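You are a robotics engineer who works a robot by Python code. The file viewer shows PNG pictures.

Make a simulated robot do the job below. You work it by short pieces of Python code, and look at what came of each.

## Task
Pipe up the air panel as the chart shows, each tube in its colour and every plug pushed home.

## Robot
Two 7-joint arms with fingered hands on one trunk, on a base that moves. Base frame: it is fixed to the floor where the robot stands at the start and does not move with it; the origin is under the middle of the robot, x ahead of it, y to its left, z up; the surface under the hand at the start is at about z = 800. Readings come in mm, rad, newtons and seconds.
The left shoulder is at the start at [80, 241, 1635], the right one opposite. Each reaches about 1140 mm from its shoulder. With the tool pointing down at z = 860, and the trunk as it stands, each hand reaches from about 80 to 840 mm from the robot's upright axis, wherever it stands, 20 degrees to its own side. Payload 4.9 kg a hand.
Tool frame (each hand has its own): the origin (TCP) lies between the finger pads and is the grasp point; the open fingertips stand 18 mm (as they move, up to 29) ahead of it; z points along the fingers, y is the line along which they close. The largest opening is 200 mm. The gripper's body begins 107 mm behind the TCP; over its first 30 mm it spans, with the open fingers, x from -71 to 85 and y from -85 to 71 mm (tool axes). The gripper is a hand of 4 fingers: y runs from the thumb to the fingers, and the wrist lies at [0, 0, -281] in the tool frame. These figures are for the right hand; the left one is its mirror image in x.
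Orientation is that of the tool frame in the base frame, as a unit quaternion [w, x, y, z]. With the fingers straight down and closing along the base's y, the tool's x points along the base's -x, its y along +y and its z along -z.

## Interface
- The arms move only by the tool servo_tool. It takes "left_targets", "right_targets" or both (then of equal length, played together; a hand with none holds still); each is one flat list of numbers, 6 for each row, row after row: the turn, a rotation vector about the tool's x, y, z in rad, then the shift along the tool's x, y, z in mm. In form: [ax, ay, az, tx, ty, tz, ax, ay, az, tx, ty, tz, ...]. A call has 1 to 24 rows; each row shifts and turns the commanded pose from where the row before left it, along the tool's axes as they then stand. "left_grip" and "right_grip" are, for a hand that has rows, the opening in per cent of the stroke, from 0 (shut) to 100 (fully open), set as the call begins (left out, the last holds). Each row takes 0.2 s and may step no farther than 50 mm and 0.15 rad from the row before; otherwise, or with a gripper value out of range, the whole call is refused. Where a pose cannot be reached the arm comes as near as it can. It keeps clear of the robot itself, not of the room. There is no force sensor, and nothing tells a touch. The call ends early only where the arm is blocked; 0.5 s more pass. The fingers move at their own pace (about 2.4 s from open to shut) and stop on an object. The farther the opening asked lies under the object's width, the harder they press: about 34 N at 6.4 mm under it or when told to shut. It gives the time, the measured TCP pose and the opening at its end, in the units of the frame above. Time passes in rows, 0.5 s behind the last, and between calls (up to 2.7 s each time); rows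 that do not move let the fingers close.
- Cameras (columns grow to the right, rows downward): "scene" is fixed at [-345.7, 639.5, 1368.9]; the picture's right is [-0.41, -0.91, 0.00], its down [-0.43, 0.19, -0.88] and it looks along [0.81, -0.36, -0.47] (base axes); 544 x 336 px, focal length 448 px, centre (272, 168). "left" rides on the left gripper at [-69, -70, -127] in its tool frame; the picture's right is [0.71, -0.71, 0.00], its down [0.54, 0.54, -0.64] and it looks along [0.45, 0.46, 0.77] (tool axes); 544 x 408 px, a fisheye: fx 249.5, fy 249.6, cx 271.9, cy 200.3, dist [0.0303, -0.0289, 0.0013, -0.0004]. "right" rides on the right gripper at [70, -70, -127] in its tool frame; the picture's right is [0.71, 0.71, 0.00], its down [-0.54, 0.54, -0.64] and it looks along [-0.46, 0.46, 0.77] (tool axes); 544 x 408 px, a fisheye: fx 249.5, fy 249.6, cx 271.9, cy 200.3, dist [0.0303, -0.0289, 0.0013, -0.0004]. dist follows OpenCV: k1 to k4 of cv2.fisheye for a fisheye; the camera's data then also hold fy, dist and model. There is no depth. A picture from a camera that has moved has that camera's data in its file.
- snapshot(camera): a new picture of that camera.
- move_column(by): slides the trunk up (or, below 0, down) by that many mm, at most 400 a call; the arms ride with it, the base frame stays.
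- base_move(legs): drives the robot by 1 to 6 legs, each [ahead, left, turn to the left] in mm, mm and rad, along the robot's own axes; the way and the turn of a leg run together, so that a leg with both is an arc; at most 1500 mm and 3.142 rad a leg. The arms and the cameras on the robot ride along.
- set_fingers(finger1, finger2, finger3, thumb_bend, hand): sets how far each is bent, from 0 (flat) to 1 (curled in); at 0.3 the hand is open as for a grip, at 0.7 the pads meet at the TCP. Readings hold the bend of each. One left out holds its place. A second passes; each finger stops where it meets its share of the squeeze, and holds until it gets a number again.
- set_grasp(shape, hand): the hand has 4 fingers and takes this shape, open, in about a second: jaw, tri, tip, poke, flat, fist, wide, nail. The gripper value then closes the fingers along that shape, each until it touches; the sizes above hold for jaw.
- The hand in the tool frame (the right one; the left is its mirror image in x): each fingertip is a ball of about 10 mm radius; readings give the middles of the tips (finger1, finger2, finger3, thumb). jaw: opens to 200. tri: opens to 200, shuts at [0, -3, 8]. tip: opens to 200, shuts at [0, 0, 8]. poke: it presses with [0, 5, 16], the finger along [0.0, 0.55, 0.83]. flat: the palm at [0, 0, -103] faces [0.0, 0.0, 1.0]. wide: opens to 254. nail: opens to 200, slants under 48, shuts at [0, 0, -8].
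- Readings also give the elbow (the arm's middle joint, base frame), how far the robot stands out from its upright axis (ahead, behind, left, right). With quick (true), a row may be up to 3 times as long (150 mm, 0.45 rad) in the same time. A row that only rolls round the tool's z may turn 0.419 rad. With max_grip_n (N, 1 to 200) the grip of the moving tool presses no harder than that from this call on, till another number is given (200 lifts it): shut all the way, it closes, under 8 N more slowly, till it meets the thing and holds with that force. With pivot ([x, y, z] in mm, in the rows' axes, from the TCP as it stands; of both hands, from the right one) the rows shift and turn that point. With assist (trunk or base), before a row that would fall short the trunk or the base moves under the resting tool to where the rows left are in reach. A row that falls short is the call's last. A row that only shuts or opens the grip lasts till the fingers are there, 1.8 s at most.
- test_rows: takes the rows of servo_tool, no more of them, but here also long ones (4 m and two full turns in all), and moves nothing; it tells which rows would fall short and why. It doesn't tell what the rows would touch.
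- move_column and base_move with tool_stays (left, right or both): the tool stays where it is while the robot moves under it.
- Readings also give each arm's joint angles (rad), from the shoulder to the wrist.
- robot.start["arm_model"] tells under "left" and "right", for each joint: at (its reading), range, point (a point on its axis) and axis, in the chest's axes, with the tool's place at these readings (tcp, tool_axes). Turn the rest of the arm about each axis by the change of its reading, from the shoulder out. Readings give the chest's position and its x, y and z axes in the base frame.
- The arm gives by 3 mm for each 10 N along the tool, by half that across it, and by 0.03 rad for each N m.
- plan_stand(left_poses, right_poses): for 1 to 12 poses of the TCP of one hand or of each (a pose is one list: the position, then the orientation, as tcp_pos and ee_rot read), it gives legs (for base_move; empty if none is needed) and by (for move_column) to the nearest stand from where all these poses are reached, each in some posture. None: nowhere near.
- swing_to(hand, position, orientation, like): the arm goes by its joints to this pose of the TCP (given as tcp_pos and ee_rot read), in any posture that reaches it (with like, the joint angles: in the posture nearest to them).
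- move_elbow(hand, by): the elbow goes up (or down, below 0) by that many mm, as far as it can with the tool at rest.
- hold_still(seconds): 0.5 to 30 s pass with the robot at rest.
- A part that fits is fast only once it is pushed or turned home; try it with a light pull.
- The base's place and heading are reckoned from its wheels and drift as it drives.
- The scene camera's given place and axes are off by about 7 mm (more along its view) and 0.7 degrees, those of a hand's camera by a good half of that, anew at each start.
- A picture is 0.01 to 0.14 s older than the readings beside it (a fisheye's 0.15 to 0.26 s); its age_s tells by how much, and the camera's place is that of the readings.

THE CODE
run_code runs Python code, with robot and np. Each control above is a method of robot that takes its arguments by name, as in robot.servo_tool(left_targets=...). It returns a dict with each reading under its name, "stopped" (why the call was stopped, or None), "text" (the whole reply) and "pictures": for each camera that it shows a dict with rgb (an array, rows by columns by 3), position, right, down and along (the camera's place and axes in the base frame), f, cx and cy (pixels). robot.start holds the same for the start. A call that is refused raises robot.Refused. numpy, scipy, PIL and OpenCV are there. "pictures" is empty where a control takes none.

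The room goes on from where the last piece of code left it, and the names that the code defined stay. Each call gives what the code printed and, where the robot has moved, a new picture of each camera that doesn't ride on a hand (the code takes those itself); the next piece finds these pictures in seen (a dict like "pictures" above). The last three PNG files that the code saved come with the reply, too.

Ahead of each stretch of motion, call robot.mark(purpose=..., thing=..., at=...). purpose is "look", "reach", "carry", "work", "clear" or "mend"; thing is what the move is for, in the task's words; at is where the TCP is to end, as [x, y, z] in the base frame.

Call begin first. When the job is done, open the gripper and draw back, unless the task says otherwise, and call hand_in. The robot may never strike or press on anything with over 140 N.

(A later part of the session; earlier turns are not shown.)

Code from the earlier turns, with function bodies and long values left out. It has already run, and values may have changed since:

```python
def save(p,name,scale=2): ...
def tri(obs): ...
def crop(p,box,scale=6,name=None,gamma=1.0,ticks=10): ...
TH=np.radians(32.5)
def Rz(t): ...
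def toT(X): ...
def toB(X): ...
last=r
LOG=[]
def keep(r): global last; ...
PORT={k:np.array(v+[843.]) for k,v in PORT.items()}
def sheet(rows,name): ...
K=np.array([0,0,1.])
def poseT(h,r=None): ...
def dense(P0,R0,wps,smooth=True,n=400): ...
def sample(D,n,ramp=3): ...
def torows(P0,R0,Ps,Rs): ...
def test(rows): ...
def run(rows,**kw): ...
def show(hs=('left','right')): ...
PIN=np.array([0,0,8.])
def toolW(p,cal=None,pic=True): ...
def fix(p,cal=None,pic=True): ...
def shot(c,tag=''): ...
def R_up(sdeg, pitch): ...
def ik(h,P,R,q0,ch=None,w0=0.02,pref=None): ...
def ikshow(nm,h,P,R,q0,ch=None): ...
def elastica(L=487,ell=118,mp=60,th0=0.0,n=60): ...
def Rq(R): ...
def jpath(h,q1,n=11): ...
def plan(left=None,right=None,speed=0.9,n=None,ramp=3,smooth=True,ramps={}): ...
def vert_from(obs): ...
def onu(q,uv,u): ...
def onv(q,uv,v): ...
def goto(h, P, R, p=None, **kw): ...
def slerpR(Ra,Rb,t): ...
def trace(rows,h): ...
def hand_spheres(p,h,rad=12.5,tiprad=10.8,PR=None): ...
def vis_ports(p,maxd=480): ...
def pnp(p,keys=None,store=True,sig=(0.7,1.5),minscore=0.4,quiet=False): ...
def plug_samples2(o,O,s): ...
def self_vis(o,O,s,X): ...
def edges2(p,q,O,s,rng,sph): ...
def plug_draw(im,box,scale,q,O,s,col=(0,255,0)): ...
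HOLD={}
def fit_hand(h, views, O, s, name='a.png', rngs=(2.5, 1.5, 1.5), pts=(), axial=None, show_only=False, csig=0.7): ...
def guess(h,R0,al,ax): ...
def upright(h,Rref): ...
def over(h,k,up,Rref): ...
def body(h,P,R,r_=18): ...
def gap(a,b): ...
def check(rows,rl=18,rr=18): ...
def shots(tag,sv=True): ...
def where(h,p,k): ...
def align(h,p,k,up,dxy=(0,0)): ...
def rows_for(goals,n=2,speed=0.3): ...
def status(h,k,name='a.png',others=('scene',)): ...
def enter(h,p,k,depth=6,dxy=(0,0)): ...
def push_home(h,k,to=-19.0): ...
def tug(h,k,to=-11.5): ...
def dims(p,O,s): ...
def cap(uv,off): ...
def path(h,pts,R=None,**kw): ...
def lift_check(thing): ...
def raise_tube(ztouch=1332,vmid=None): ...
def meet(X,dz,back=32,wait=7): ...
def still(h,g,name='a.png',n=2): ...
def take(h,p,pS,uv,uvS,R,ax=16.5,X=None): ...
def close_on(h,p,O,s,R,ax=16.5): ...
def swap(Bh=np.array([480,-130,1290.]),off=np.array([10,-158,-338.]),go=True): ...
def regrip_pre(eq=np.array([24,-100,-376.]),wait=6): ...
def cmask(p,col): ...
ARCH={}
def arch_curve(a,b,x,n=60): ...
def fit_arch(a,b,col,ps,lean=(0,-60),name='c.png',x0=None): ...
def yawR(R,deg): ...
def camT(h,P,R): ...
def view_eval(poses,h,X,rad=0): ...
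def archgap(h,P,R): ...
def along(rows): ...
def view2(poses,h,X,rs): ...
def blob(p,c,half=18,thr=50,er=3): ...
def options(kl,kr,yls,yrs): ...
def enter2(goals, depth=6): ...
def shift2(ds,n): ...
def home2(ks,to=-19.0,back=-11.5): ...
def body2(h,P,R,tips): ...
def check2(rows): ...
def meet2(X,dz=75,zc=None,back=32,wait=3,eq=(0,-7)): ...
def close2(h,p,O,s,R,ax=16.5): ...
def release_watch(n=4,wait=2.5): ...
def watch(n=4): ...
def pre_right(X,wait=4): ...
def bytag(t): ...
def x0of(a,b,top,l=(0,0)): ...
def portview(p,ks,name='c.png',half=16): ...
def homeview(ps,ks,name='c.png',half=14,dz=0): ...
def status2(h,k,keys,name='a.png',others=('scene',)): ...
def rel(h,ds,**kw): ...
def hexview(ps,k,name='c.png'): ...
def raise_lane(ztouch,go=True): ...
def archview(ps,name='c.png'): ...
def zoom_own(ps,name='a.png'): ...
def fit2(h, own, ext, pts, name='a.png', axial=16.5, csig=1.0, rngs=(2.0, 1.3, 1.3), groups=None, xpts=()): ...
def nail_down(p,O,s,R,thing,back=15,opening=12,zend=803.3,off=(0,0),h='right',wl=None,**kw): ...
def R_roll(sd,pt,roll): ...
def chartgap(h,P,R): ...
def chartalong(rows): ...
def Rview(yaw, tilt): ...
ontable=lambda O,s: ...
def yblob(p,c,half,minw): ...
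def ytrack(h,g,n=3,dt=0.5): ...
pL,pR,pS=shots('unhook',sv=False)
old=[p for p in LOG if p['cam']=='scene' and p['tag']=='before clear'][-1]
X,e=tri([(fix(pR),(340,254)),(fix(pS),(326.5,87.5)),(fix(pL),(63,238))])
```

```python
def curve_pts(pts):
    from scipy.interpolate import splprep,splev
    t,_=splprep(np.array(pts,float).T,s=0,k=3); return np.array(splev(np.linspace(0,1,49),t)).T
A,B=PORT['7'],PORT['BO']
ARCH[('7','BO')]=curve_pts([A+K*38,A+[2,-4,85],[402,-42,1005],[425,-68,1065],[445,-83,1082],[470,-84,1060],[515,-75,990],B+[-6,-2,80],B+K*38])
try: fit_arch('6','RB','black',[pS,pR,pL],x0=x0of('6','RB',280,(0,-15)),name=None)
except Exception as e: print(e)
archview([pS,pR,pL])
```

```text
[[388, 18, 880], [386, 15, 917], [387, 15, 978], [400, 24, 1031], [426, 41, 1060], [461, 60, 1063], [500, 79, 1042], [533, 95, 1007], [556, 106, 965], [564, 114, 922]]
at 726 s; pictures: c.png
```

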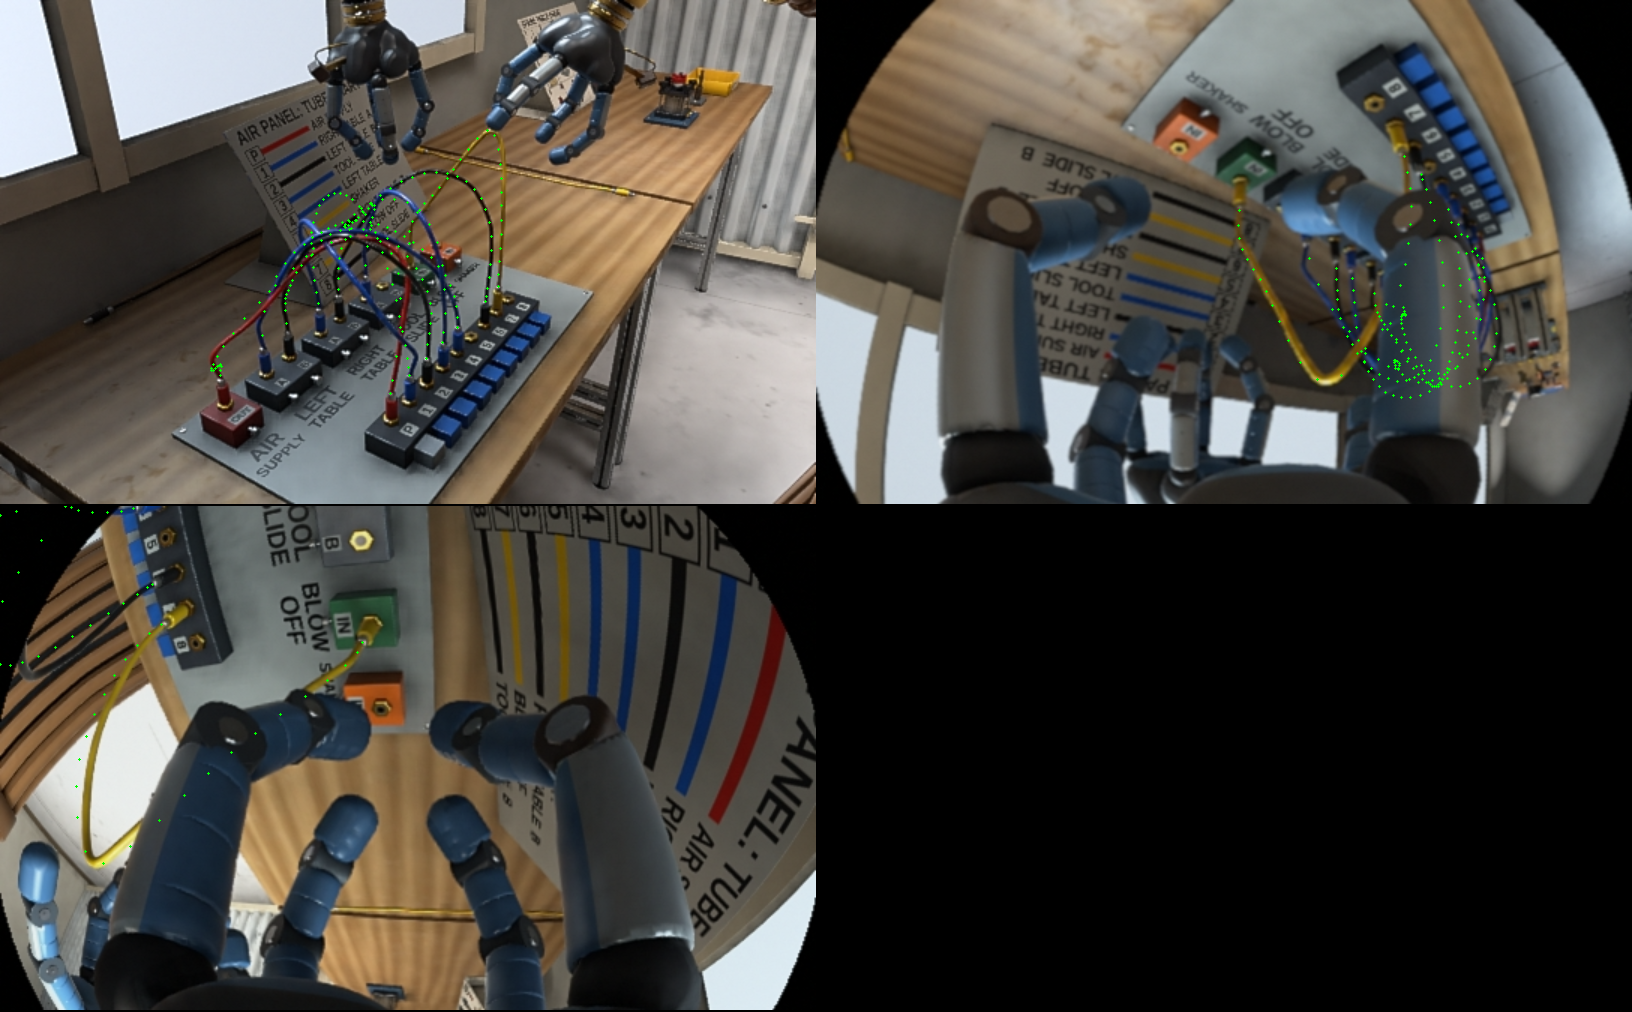

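```python
P0,R0=poseT('left'); P1,R1=poseT('right'); R7=Rview(-90,9)
G7=PORT['7']+K*20.5-R7@PIN; GB=PORT['BO']+K*20.5-R0@PIN; print(G7.round(1),GB.round(1))
wr0=[(P1+[-25,5,20],R1),(np.array([365,-165,1085.]),R1)]
rows0=plan(right=wr0,speed=0.6,ramp=1.5); test(rows0)
wr=[(np.array([330,-70,1045.]),Rview(-95,12)),(np.array([386,-42,998.]),Rview(-103,9)),(np.array([388,-25,935.]),Rview(-93,9)),(G7+K*22,R7)]
wl=[(np.array([603,-66,950.]),R0),(GB+[6,0,30],R0),(GB+K*22,R0)]
rows=plan(right=wr0+wr,left=wl,speed=0.7,ramp=2); check(rows,31,35); test(rows)
for h in rows:
    print(h); 
    for a in trace(rows,h)[::2]:
        S_=body(h,*a,33)[:-5]; print(a[0].round(),{k[0]:round((np.linalg.norm(S_[:,None,:3]-X[None],axis=2)-S_[:,None,3]).min()) for k,X in ARCH.items() if k[0] in '67'})
```

```text
[387.3 -19.8 873.9] [566.3 -62.1 874. ]
4 rows; every row is in reach
right fingertips at the last pose, as now bent (base frame): [[355.0, 41.0, 1058.0], [330.0, 163.0, 1128.0], [442.0, 80.0, 1098.0], [425.0, 18.0, 1063.0]]
dist [225, 271, 282, 289, 292, 291, 244, 201, 185] gap [108, 147, 160, 169, 173, 162, 109, 82, 71]
18 rows; every row is in reach
left fingertips at the last pose, as now bent (base frame): [[480.0, 263.0, 887.0], [501.0, 225.0, 892.0], [540.0, 246.0, 888.0], [518.0, 284.0, 883.0]]
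right fingertips at the last pose, as now bent (base frame): [[290.0, 204.0, 883.0], [366.0, 320.0, 915.0], [390.0, 181.0, 894.0], [329.0, 142.0, 883.0]]
left
[ 612.  -70. 1035.] {'7': 72, '6': 110}
[ 611.  -70. 1018.] {'7': 61, '6': 105}
[610. -69. 999.] {'7': 49, '6': 100}
[608. -68. 980.] {'7': 38, '6': 97}
[605. -67. 961.] {'7': 27, '6': 95}
[601. -65. 943.] {'7': 18, '6': 95}
[591. -64. 927.] {'7': 9, '6': 92}
[579. -62. 912.] {'7': 11, '6': 88}
[568. -62. 899.] {'7': 11, '6': 87}
right
[ 420. -186. 1065.] {'7': 51, '6': 162}
[ 367. -167. 1085.] {'7': 73, '6': 156}
[ 350. -143. 1083.] {'7': 67, '6': 136}
[ 339. -120. 1076.] {'7': 60, '6': 116}
[ 333.  -99. 1064.] {'7': 52, '6': 95}
[ 330.  -76. 1050.] {'7': 43, '6': 71}
[ 365.  -53. 1021.] {'7': 3, '6': 35}
[387. -32. 967.] {'7': 7, '6': 13}
[388. -21. 907.] {'7': 2, '6': 2}
at 726 s; pictures: scene
```

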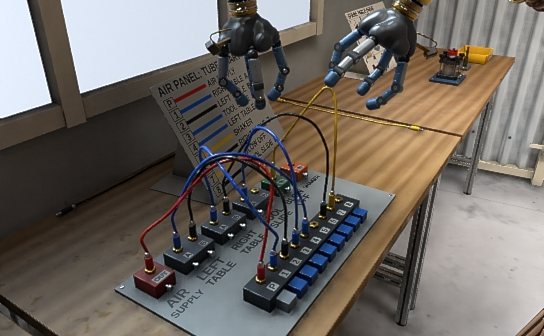

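```python
robot.mark(purpose="mend",thing="yellow plugs in port 7 and BLOW OFF, pulled up by the snag",at=toB(G7).round().tolist())
r=run({h:v[:3] for h,v in rows.items()})
rows=plan(right=wr,left=wl,speed=0.55,ramp=2)
r=run(rows,right_grip=23,left_grip=21); print(r.get('stopped')); keep(robot.hold_still(seconds=0.5)); show()
pL,pR,pS=shots('astride 7 BO')
```

```text
None
left [567.4 -62.2 894.2] z [-0.095 -0.113 -0.989] x [ 0.671 -0.741  0.02 ] q [0.344, 0.787, -1.585, 1.178, 0.976, -1.255, -1.508] elb [ 337.  265. 1316.] [0.61, 0.62, 0.61, 0.62] [[-31.3, 0.3, 7.3], [0.9, 30.5, 8.2], [31.6, 0.3, 8.1], [-0.2, -31.4, 8.8]]
right [388.3 -20.1 894.1] z [ 0.157  0.001 -0.988] x [-0.695  0.711 -0.11 ] q [-1.15, -0.119, 0.4, 1.754, -0.065, -1.525, -0.019] elb [  38. -306. 1186.] [0.61, 0.61, 0.61, 0.6] [[31.8, 0.4, 7.5], [-0.2, 33.7, 8.2], [-33.5, -0.6, 8.4], [0.6, -32.6, 8.5]]
t 733.9 base [-49.8 -48.4] 0.0108 chest z 1632.8
at 734 s; pictures: scene, left.png, right.png, scene.png
```

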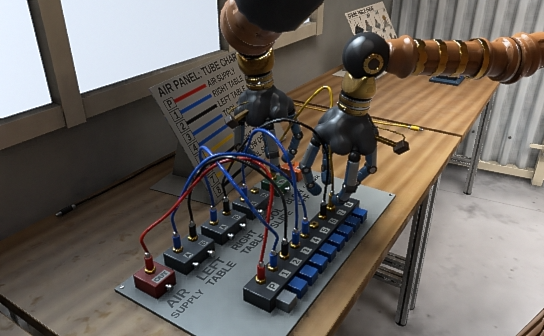

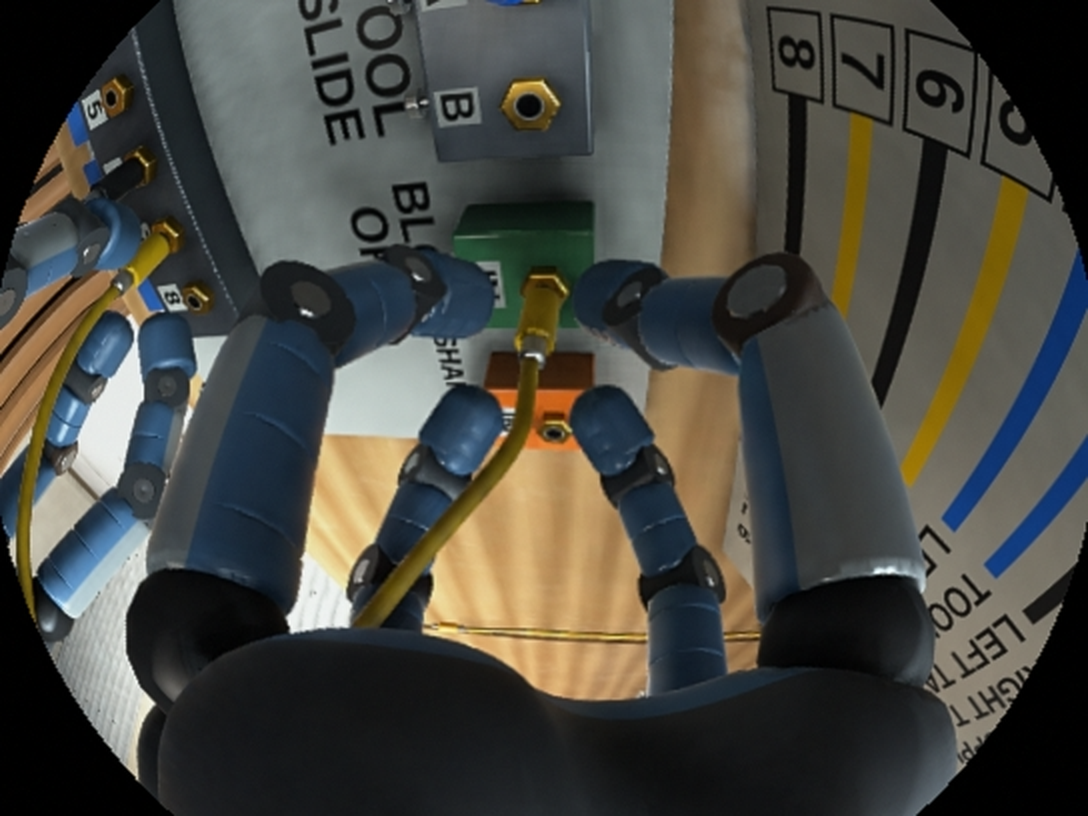

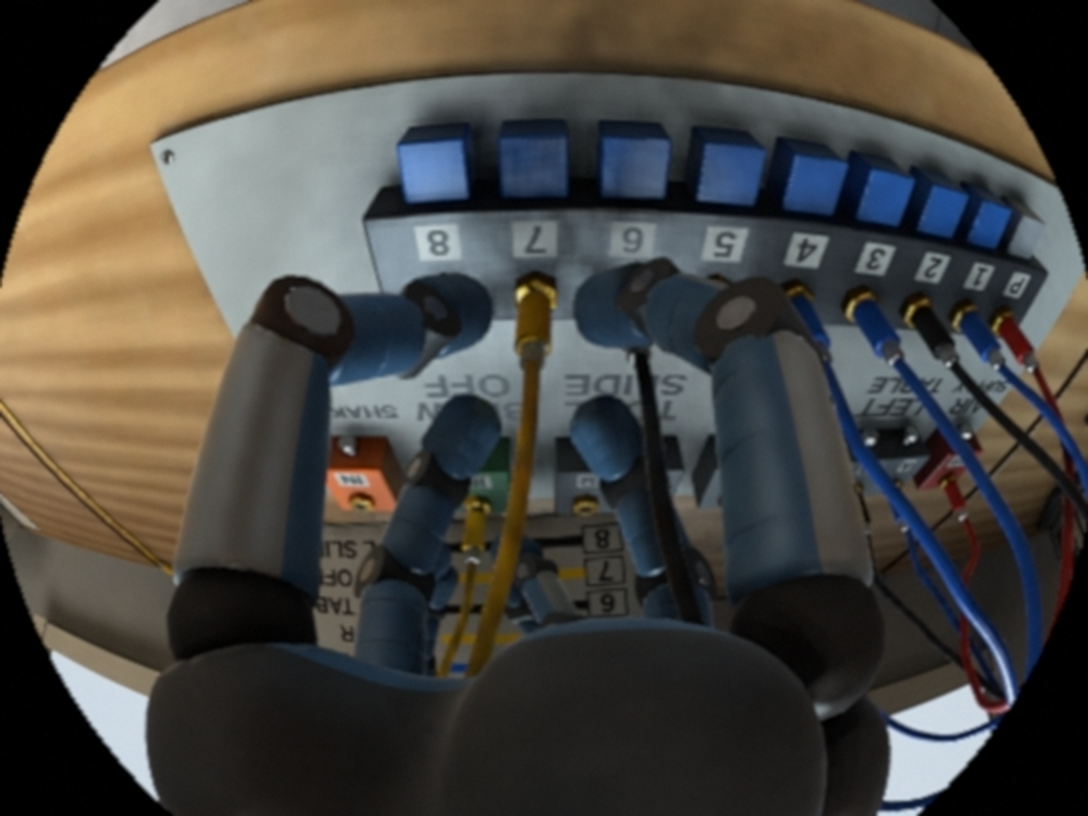

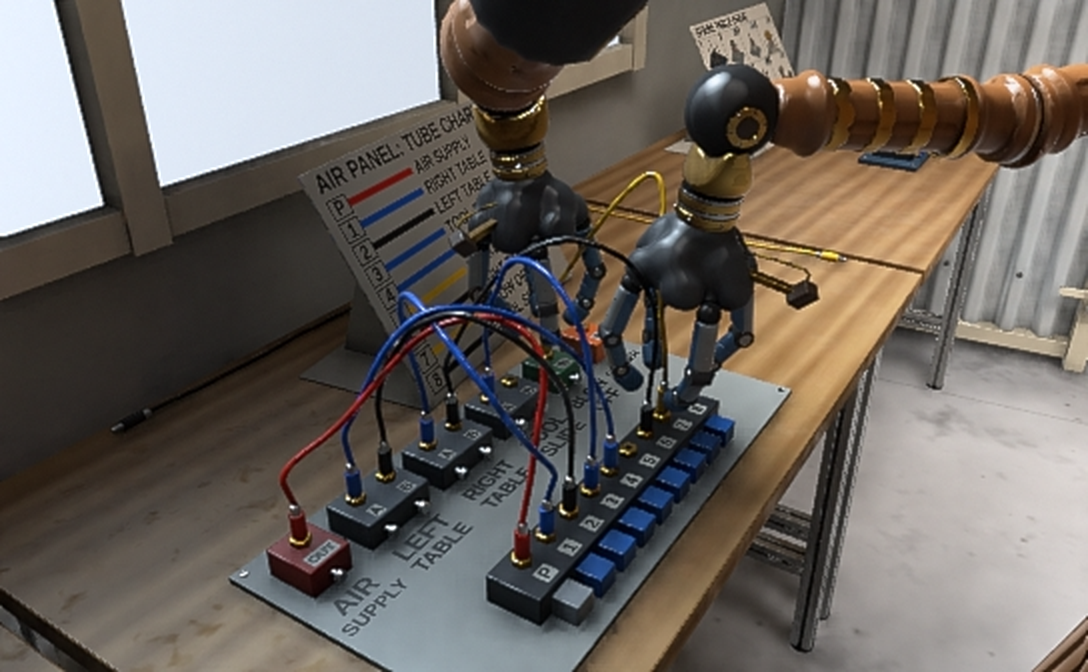

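```python
pnp(pR,keys=['SH','TB'],minscore=0.02); pnp(pL,keys=['5','8','TB','SH'],minscore=0.02)
homeview([pR,pL],['7','BO'],name='a.png',dz=4)
```

```text
pnp 557 right [-0.24 -0.18 -0.23] [-0.   0.3 -0.3] {'SH': 0.07, 'TB': 0.01}
pnp 556 left [-0.56  0.48  0.27] [ 0.6  1.5 -0.2] {'5': 0.38, '8': 0.06, 'TB': 0.35, 'SH': 0.44}
at 734 s; pictures: a.png
```

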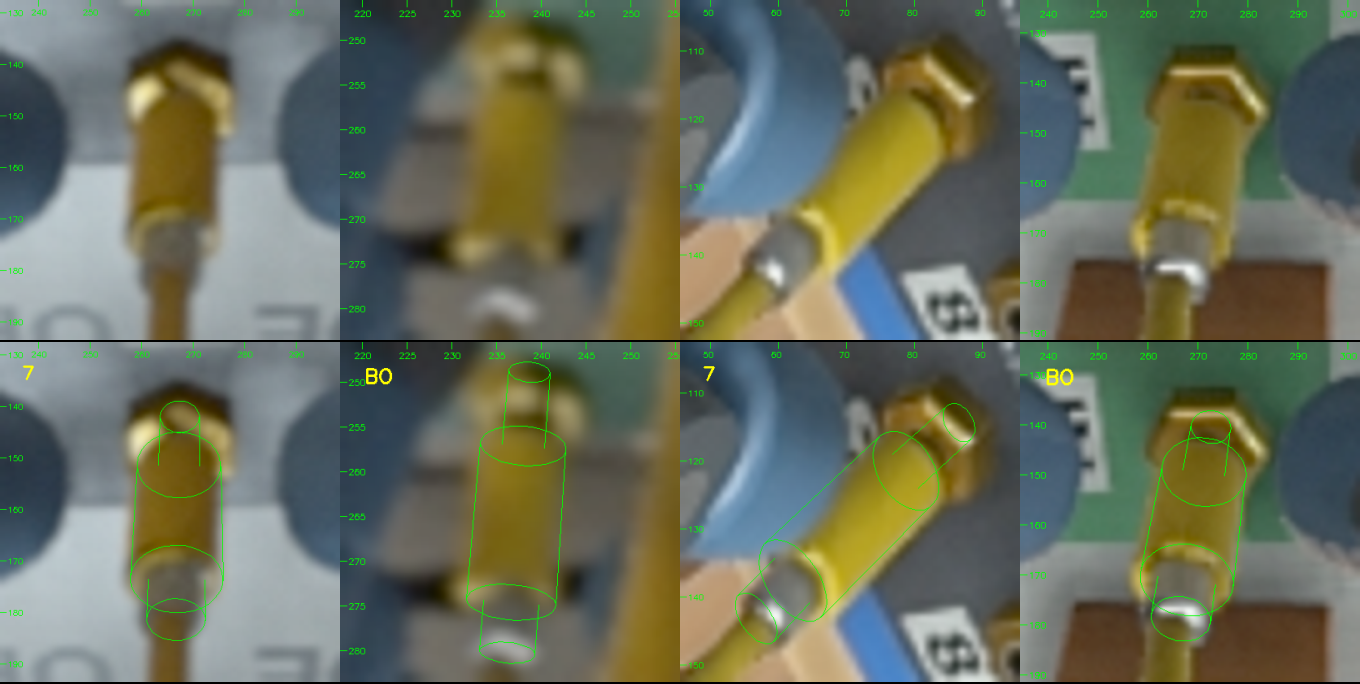

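```python
rows={}
for h,p,k in(('left',pL,'BO'),('right',pR,'7')):
    Pw,Rw=toolW(p); Pc,Rc=toT(Pw),Rz(-TH)@Rw; Pt=PORT[k]+K*20-Rc@PIN; print(h,(Pt-Pc).round(1))
    rows[h]=torows(Pc,Rc,*sample(dense(Pc,Rc,[(Pt,Rc)]),4,1.5))
r=run(rows,left_grip=15,right_grip=15)
r=run({h:np.zeros((1,6)) for h in rows},left_grip=0,right_grip=0,max_grip_n=32); print(last['left_fingertips'],last['right_fingertips'])
for h,k,keys in(('left','BO',['5','8','TB']),('right','7',['8','SH','TB'])):
    p=shot(h,'regripped'); pnp(p,keys=keys,minscore=0.05); Pw,Rw=toolW(p); Pc,Rc=toT(Pw),Rz(-TH)@Rw
    HOLD[h]=(Rc.T@(PORT[k]+3.5*K-Pc),Rc.T@(-K)); print(HOLD[h])
robot.mark(purpose="work",thing="plugs into port 7 and BLOW OFF",at=toB(G7-4*K).round().tolist())
r=shift2({'left':[0,0,-11.5],'right':[0,0,-11.5]},3); print(r.get('stopped'))
d=status2('left','BO',['5','8','TB'],others=('scene',)); d=status2('right','7',['8','SH','TB'],name='b.png',others=('scene','left'))
```

```text
left [ -0.4  -0.4 -21.3]
right [ -0.2   0.1 -21.5]
[[-13.8, 1.2, 7.8], [-0.1, 14.6, 8.2], [13.1, 0.2, 8.1], [-0.6, -12.7, 8.2]] [[13.1, -1.7, 2.3], [-0.2, 12.9, 3.7], [-14.3, 0.1, 3.6], [0.1, -14.2, 2.7]]
pnp 559 left [0.31 1.45 0.7 ] [ 0.4  0.6 -1.1] {'5': 0.56, '8': 0.22, 'TB': 0.06}
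(array([-0.69140625, -1.99913444, 24.69152836]), array([-0.01925007, -0.14228732,  0.98963819]))
pnp 560 right [ 0.3   1.38 -0.07] [ 0.5 -1.1 -4.4] {'8': 0.77, 'SH': 0.23, 'TB': 0.49}
(array([ 0.94018508, -2.06027525, 24.98567813]), array([ 0.10877762, -0.11137437,  0.98780726]))
None
left BO tip-port [  0.32  -0.7  -14.77] lean deg (u,v) [-0.  -0.1]
pnp 561 left [-0.36  0.71  1.48] [ 0.2  0.5 -1.8] {'5': 0.61, '8': 0.14, 'TB': 0.12}
left BO tip-port [ -0.06   0.03 -13.29] lean deg (u,v) [-0. -0.]
[[-13.8, 1.2, 7.8], [-0.1, 14.6, 8.2], [11.5, 0.8, 7.9], [0.0, -11.8, 8.6]] 6.2
right 7 tip-port [  0.16  -0.54 -13.65] lean deg (u,v) [0.2 0.1]
pnp 563 right [1.73 0.   0.17] [-0.7  1.1 -1.3] {'8': 0.47, 'SH': 0.43, 'TB': 0.19}
right 7 tip-port [  1.84  -0.54 -13.49] lean deg (u,v) [0.1 0.1]
[[12.8, -0.3, 1.3], [-0.2, 12.9, 3.7], [-14.3, 0.1, 3.6], [0.1, -14.2, 2.7]] 26.6
at 738 s; pictures: scene, a.png, b.png
```

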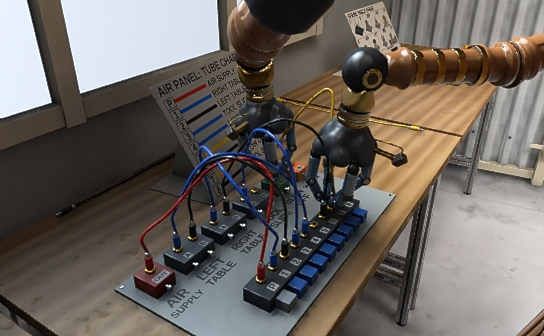

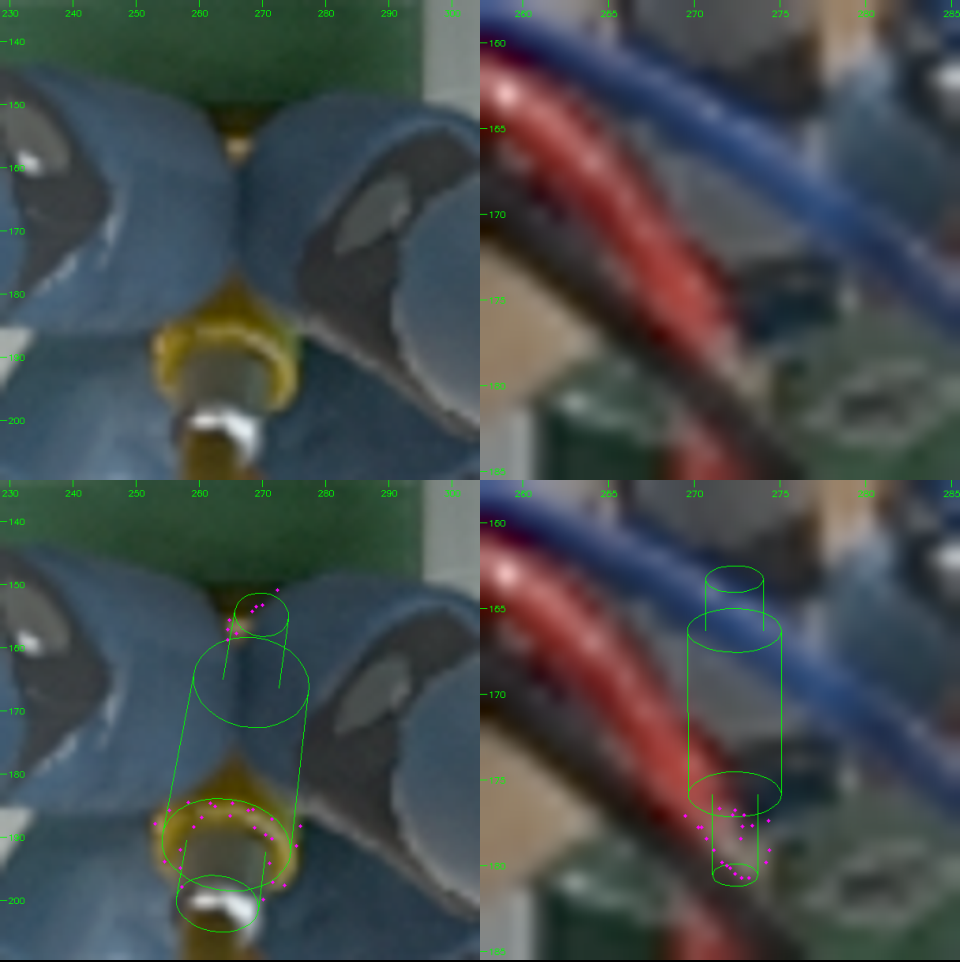

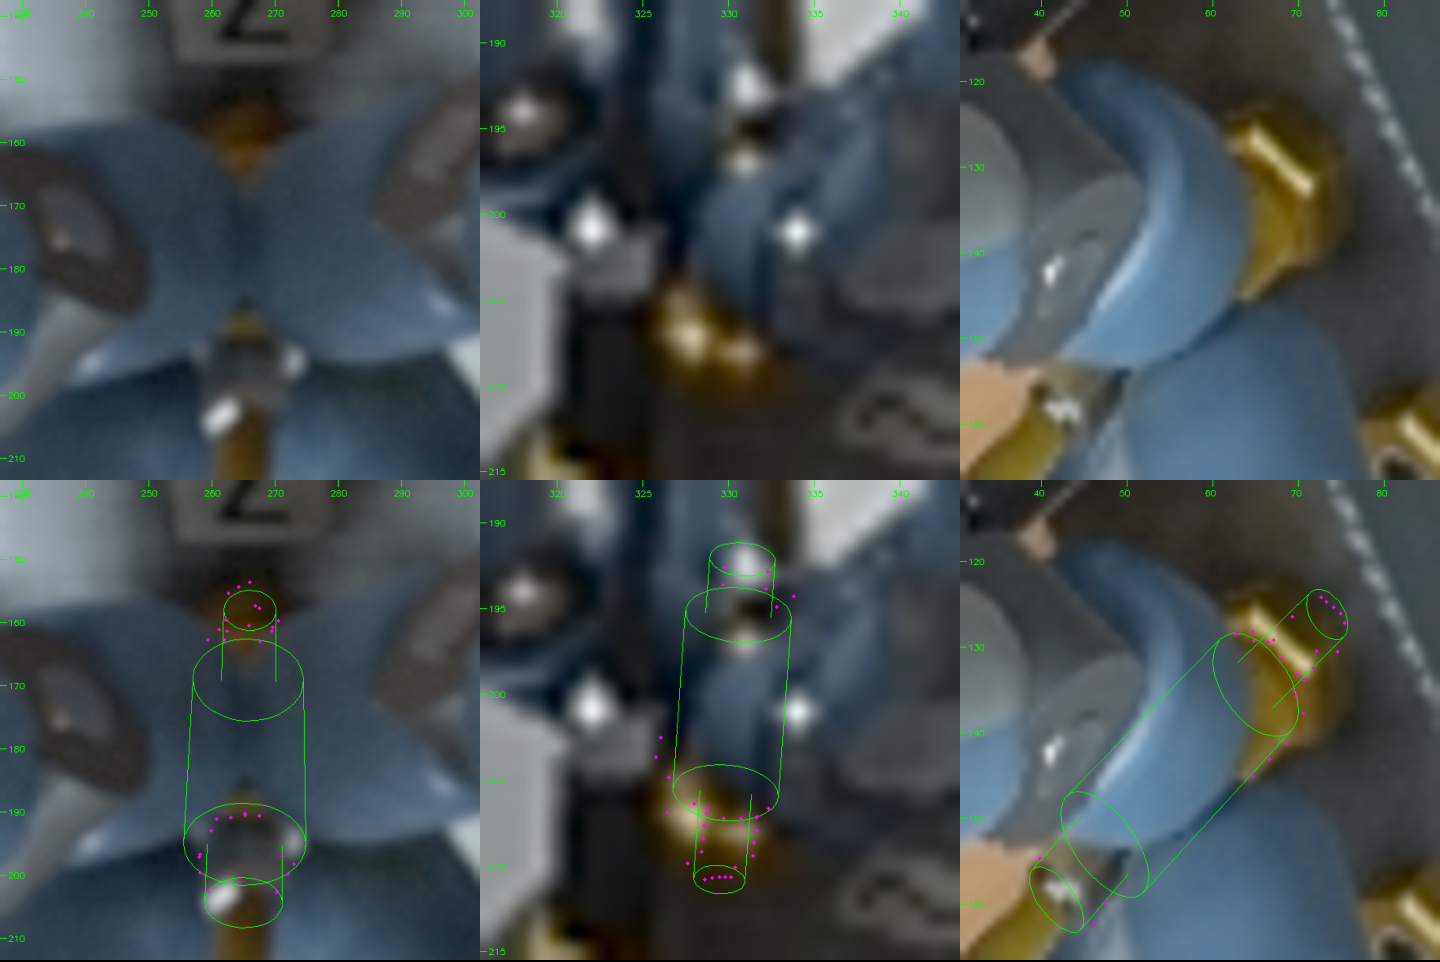

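```python
r=shift2({'left':[0,0,10.5],'right':[0,0,10.5]},2); print(r.get('stopped'))
d=status2('left','BO',['5','8','TB'],others=('scene',)); d=status2('right','7',['8','SH','TB'],name='b.png',others=('scene','left')); print(last['right_shape'],last['right_bend'])
```

```text
None
left BO tip-port [  0.09  -1.35 -14.59] lean deg (u,v) [0. 0.]
pnp 566 left [-0.31  1.39  0.33] [ 0.5  0.3 -1.9] {'5': 0.5, '8': 0.16, 'TB': 0.11}
left BO tip-port [ -0.22   0.06 -14.27] lean deg (u,v) [0.  0.1]
[[-13.9, 0.3, 8.4], [-0.1, 14.6, 8.2], [11.5, 0.8, 7.9], [0.0, -11.8, 8.6]] 6.1
right 7 tip-port [ -0.13  -0.99 -11.98] lean deg (u,v) [-0.2 -0.1]
pnp 568 right [ 1.28  0.26 -0.53] [-0.6  1.4 -0.9] {'8': 0.29, 'SH': 0.2, 'TB': 0.23}
right 7 tip-port [  1.09  -0.72 -12.51] lean deg (u,v) [-0.3 -0.1]
[[13.5, -0.2, 2.9], [-0.2, 12.9, 3.7], [-14.3, 0.1, 3.6], [0.1, -14.2, 2.7]] 26.6
jaw [0.71, 0.71, 0.71, 0.65]
at 738 s; pictures: scene, a.png, b.png
```

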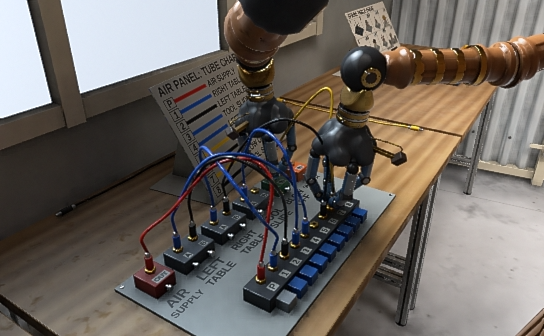

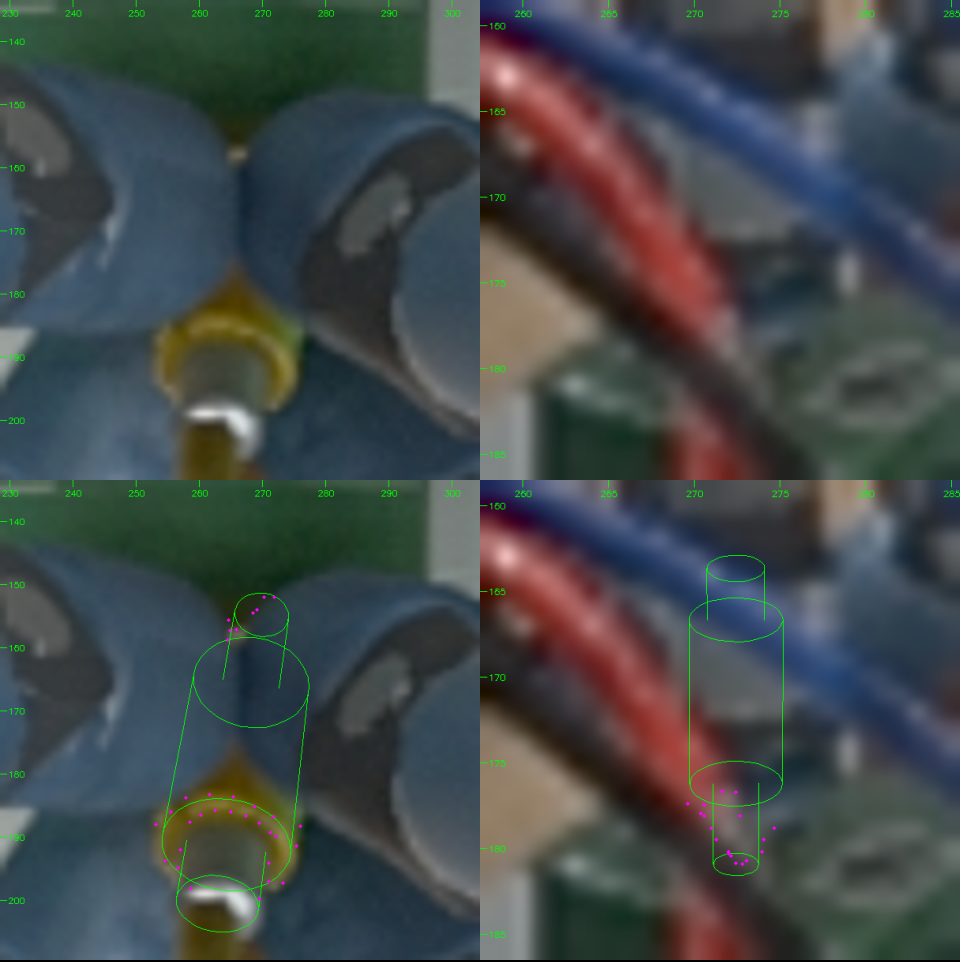

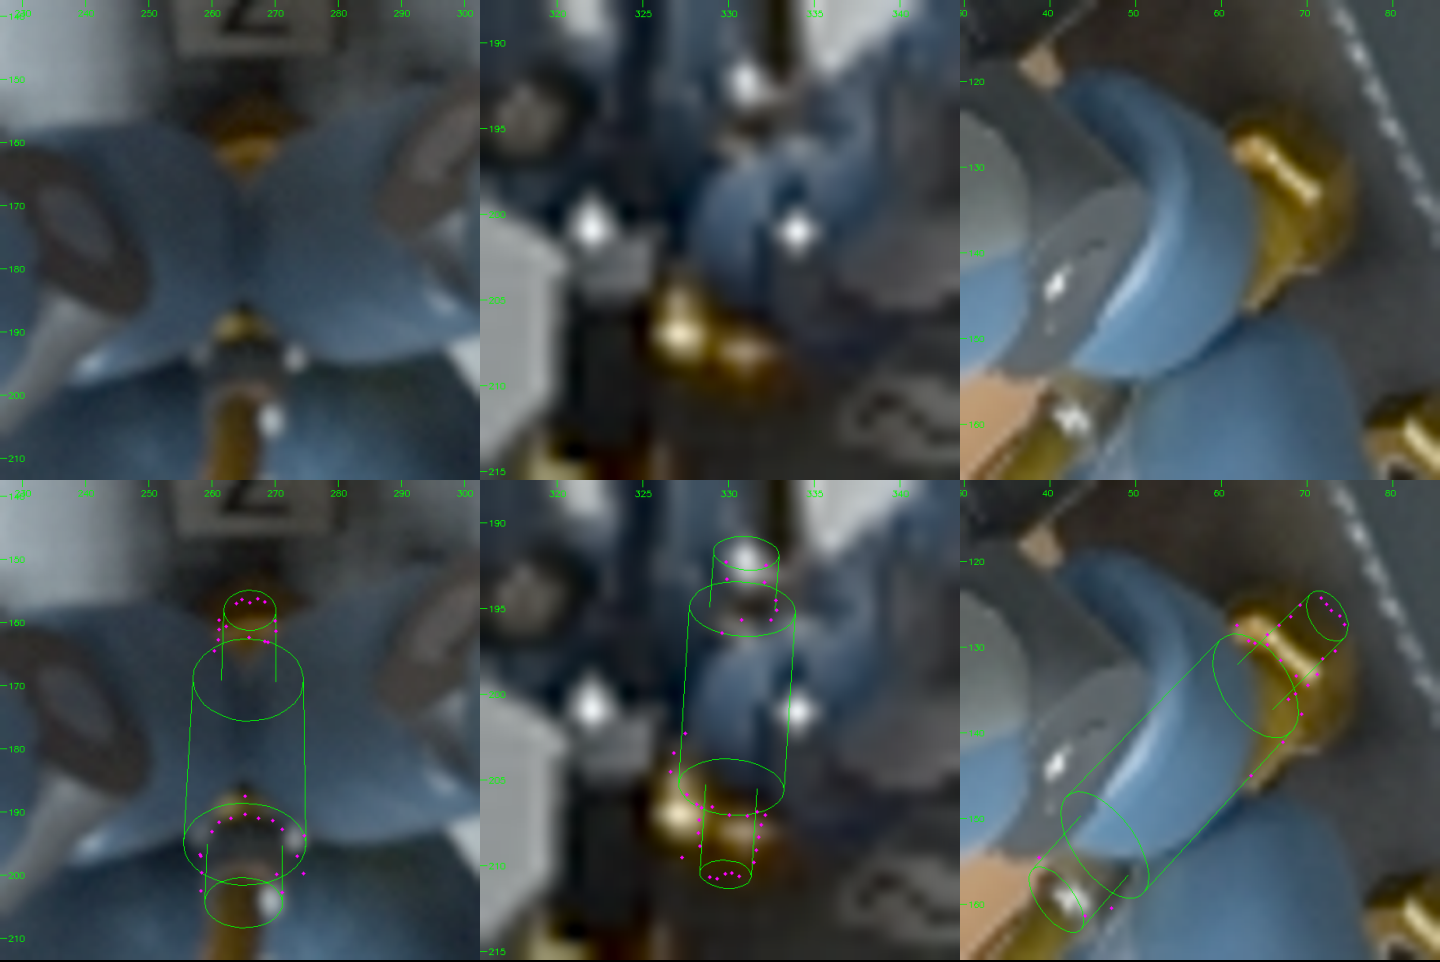

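```python
robot.mark(purpose="clear",thing="yellow tube in port 7 and BLOW OFF",at=toB([330,-70,1045]).round().tolist())
run({h:np.zeros((1,6)) for h in('left','right')},left_grip=21,right_grip=22)
r=shift2({'left':[0,0,24],'right':[0,0,24]},2); keep(robot.hold_still(seconds=0.5))
pL,pR,pS=shots('rehomed',sv=False); pnp(pR,keys=['SH','TB'],minscore=0.02); pnp(pL,keys=['5','8','TB','SH'],minscore=0.02)
homeview([pR,pL],['7','BO'],name='a.png',dz=0); save(pR,'right.png'); show()
```

```text
pnp 572 right [-0.23  0.01 -0.24] [-0.   0.3 -0.1] {'SH': 0.07, 'TB': 0.03}
pnp 571 left [-0.11  0.85  0.05] [ 0.4  1.  -0.1] {'5': 0.3, '8': 0.11, 'TB': 0.24, 'SH': 0.42}
left [565.4 -64.  897.7] z [-0.096 -0.11  -0.989] x [ 0.669 -0.743  0.018] q [0.347, 0.791, -1.593, 1.19, 0.979, -1.257, -1.497] elb [ 339.  267. 1318.] [0.61, 0.61, 0.61, 0.61] [[-31.0, 0.6, 8.0], [0.3, 30.7, 8.3], [30.9, 0.1, 7.6], [0.0, -31.2, 7.5]]
right [388.3 -21.3 896.7] z [ 0.157  0.001 -0.988] x [-0.695  0.711 -0.11 ] q [-1.208, -0.122, 0.452, 1.756, -0.058, -1.527, -0.014] elb [  40. -308. 1185.] [0.61, 0.61, 0.61, 0.61] [[31.5, 0.2, 8.0], [-0.4, 32.1, 8.2], [-32.0, 0.4, 7.5], [0.1, -31.8, 7.7]]
t 741.1 base [-49.8 -48.4] 0.0108 chest z 1633.2
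at 741 s; pictures: scene, a.png, right.png
```

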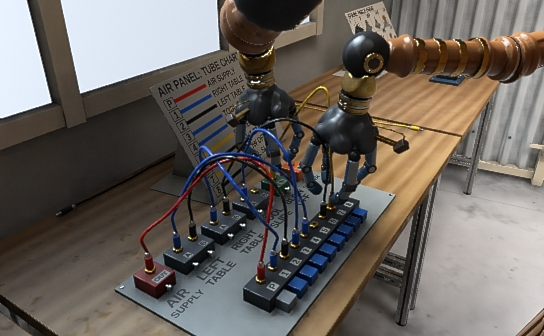

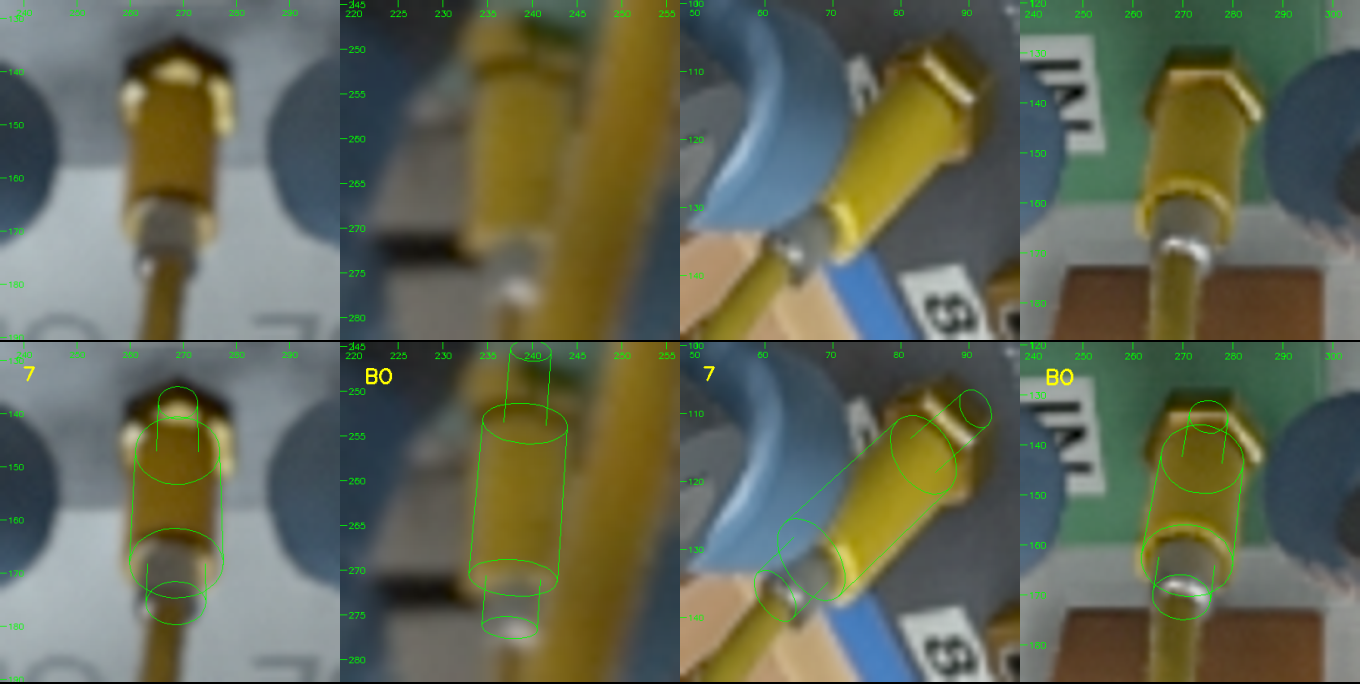

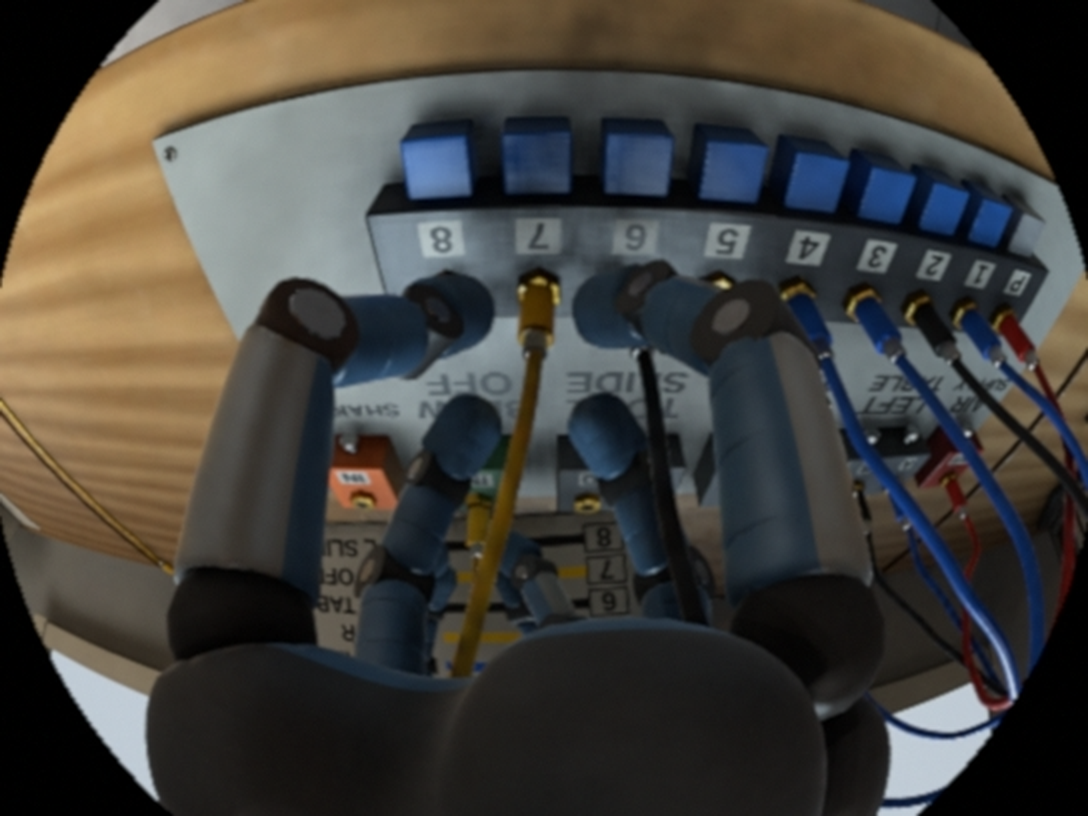

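```python
P0,R0=poseT('left')
wr=[(np.array([387,-26,935.]),Rview(-93,9)),(np.array([380,-44,998.]),Rview(-103,9)),(np.array([322,-72,1045.]),Rview(-95,12))]
wl=[(P0+[8,0,12],R0),(np.array([603,-66,950.]),R0),(np.array([615,-70,1045.]),R0)]
rows=plan(right=wr,left=wl,speed=0.55,ramp=2)
r=run(rows); print(r.get('stopped')); show()
pL,pR,pS=shots('off 7',sv=False); save(pR,'right.png'); crop(pS,(240,20,440,220),5,'a.png',0.8)
```

```text
None
left [ 616.   -69.  1044.4] z [-0.096 -0.11  -0.989] x [ 0.669 -0.743  0.018] q [0.351, 0.946, -1.485, 1.347, 1.082, -1.468, -1.438] elb [ 382.  282. 1373.] [0.61, 0.61, 0.61, 0.61] [[-31.0, 0.6, 8.0], [0.3, 30.7, 8.3], [30.9, 0.1, 7.6], [0.0, -31.2, 7.5]]
right [ 321.2  -71.7 1045.8] z [ 0.206 -0.019 -0.978] x [-0.626  0.766 -0.147] q [-1.23, -0.29, 0.382, 2.253, -0.07, -1.862, 0.155] elb [  16. -379. 1192.] [0.61, 0.61, 0.61, 0.61] [[31.5, 0.2, 8.0], [-0.4, 32.1, 8.2], [-32.0, 0.4, 7.5], [0.1, -31.8, 7.7]]
t 743.3 base [-49.8 -48.4] 0.0108 chest z 1633.0
at 743 s; pictures: scene, right.png, a.png
```

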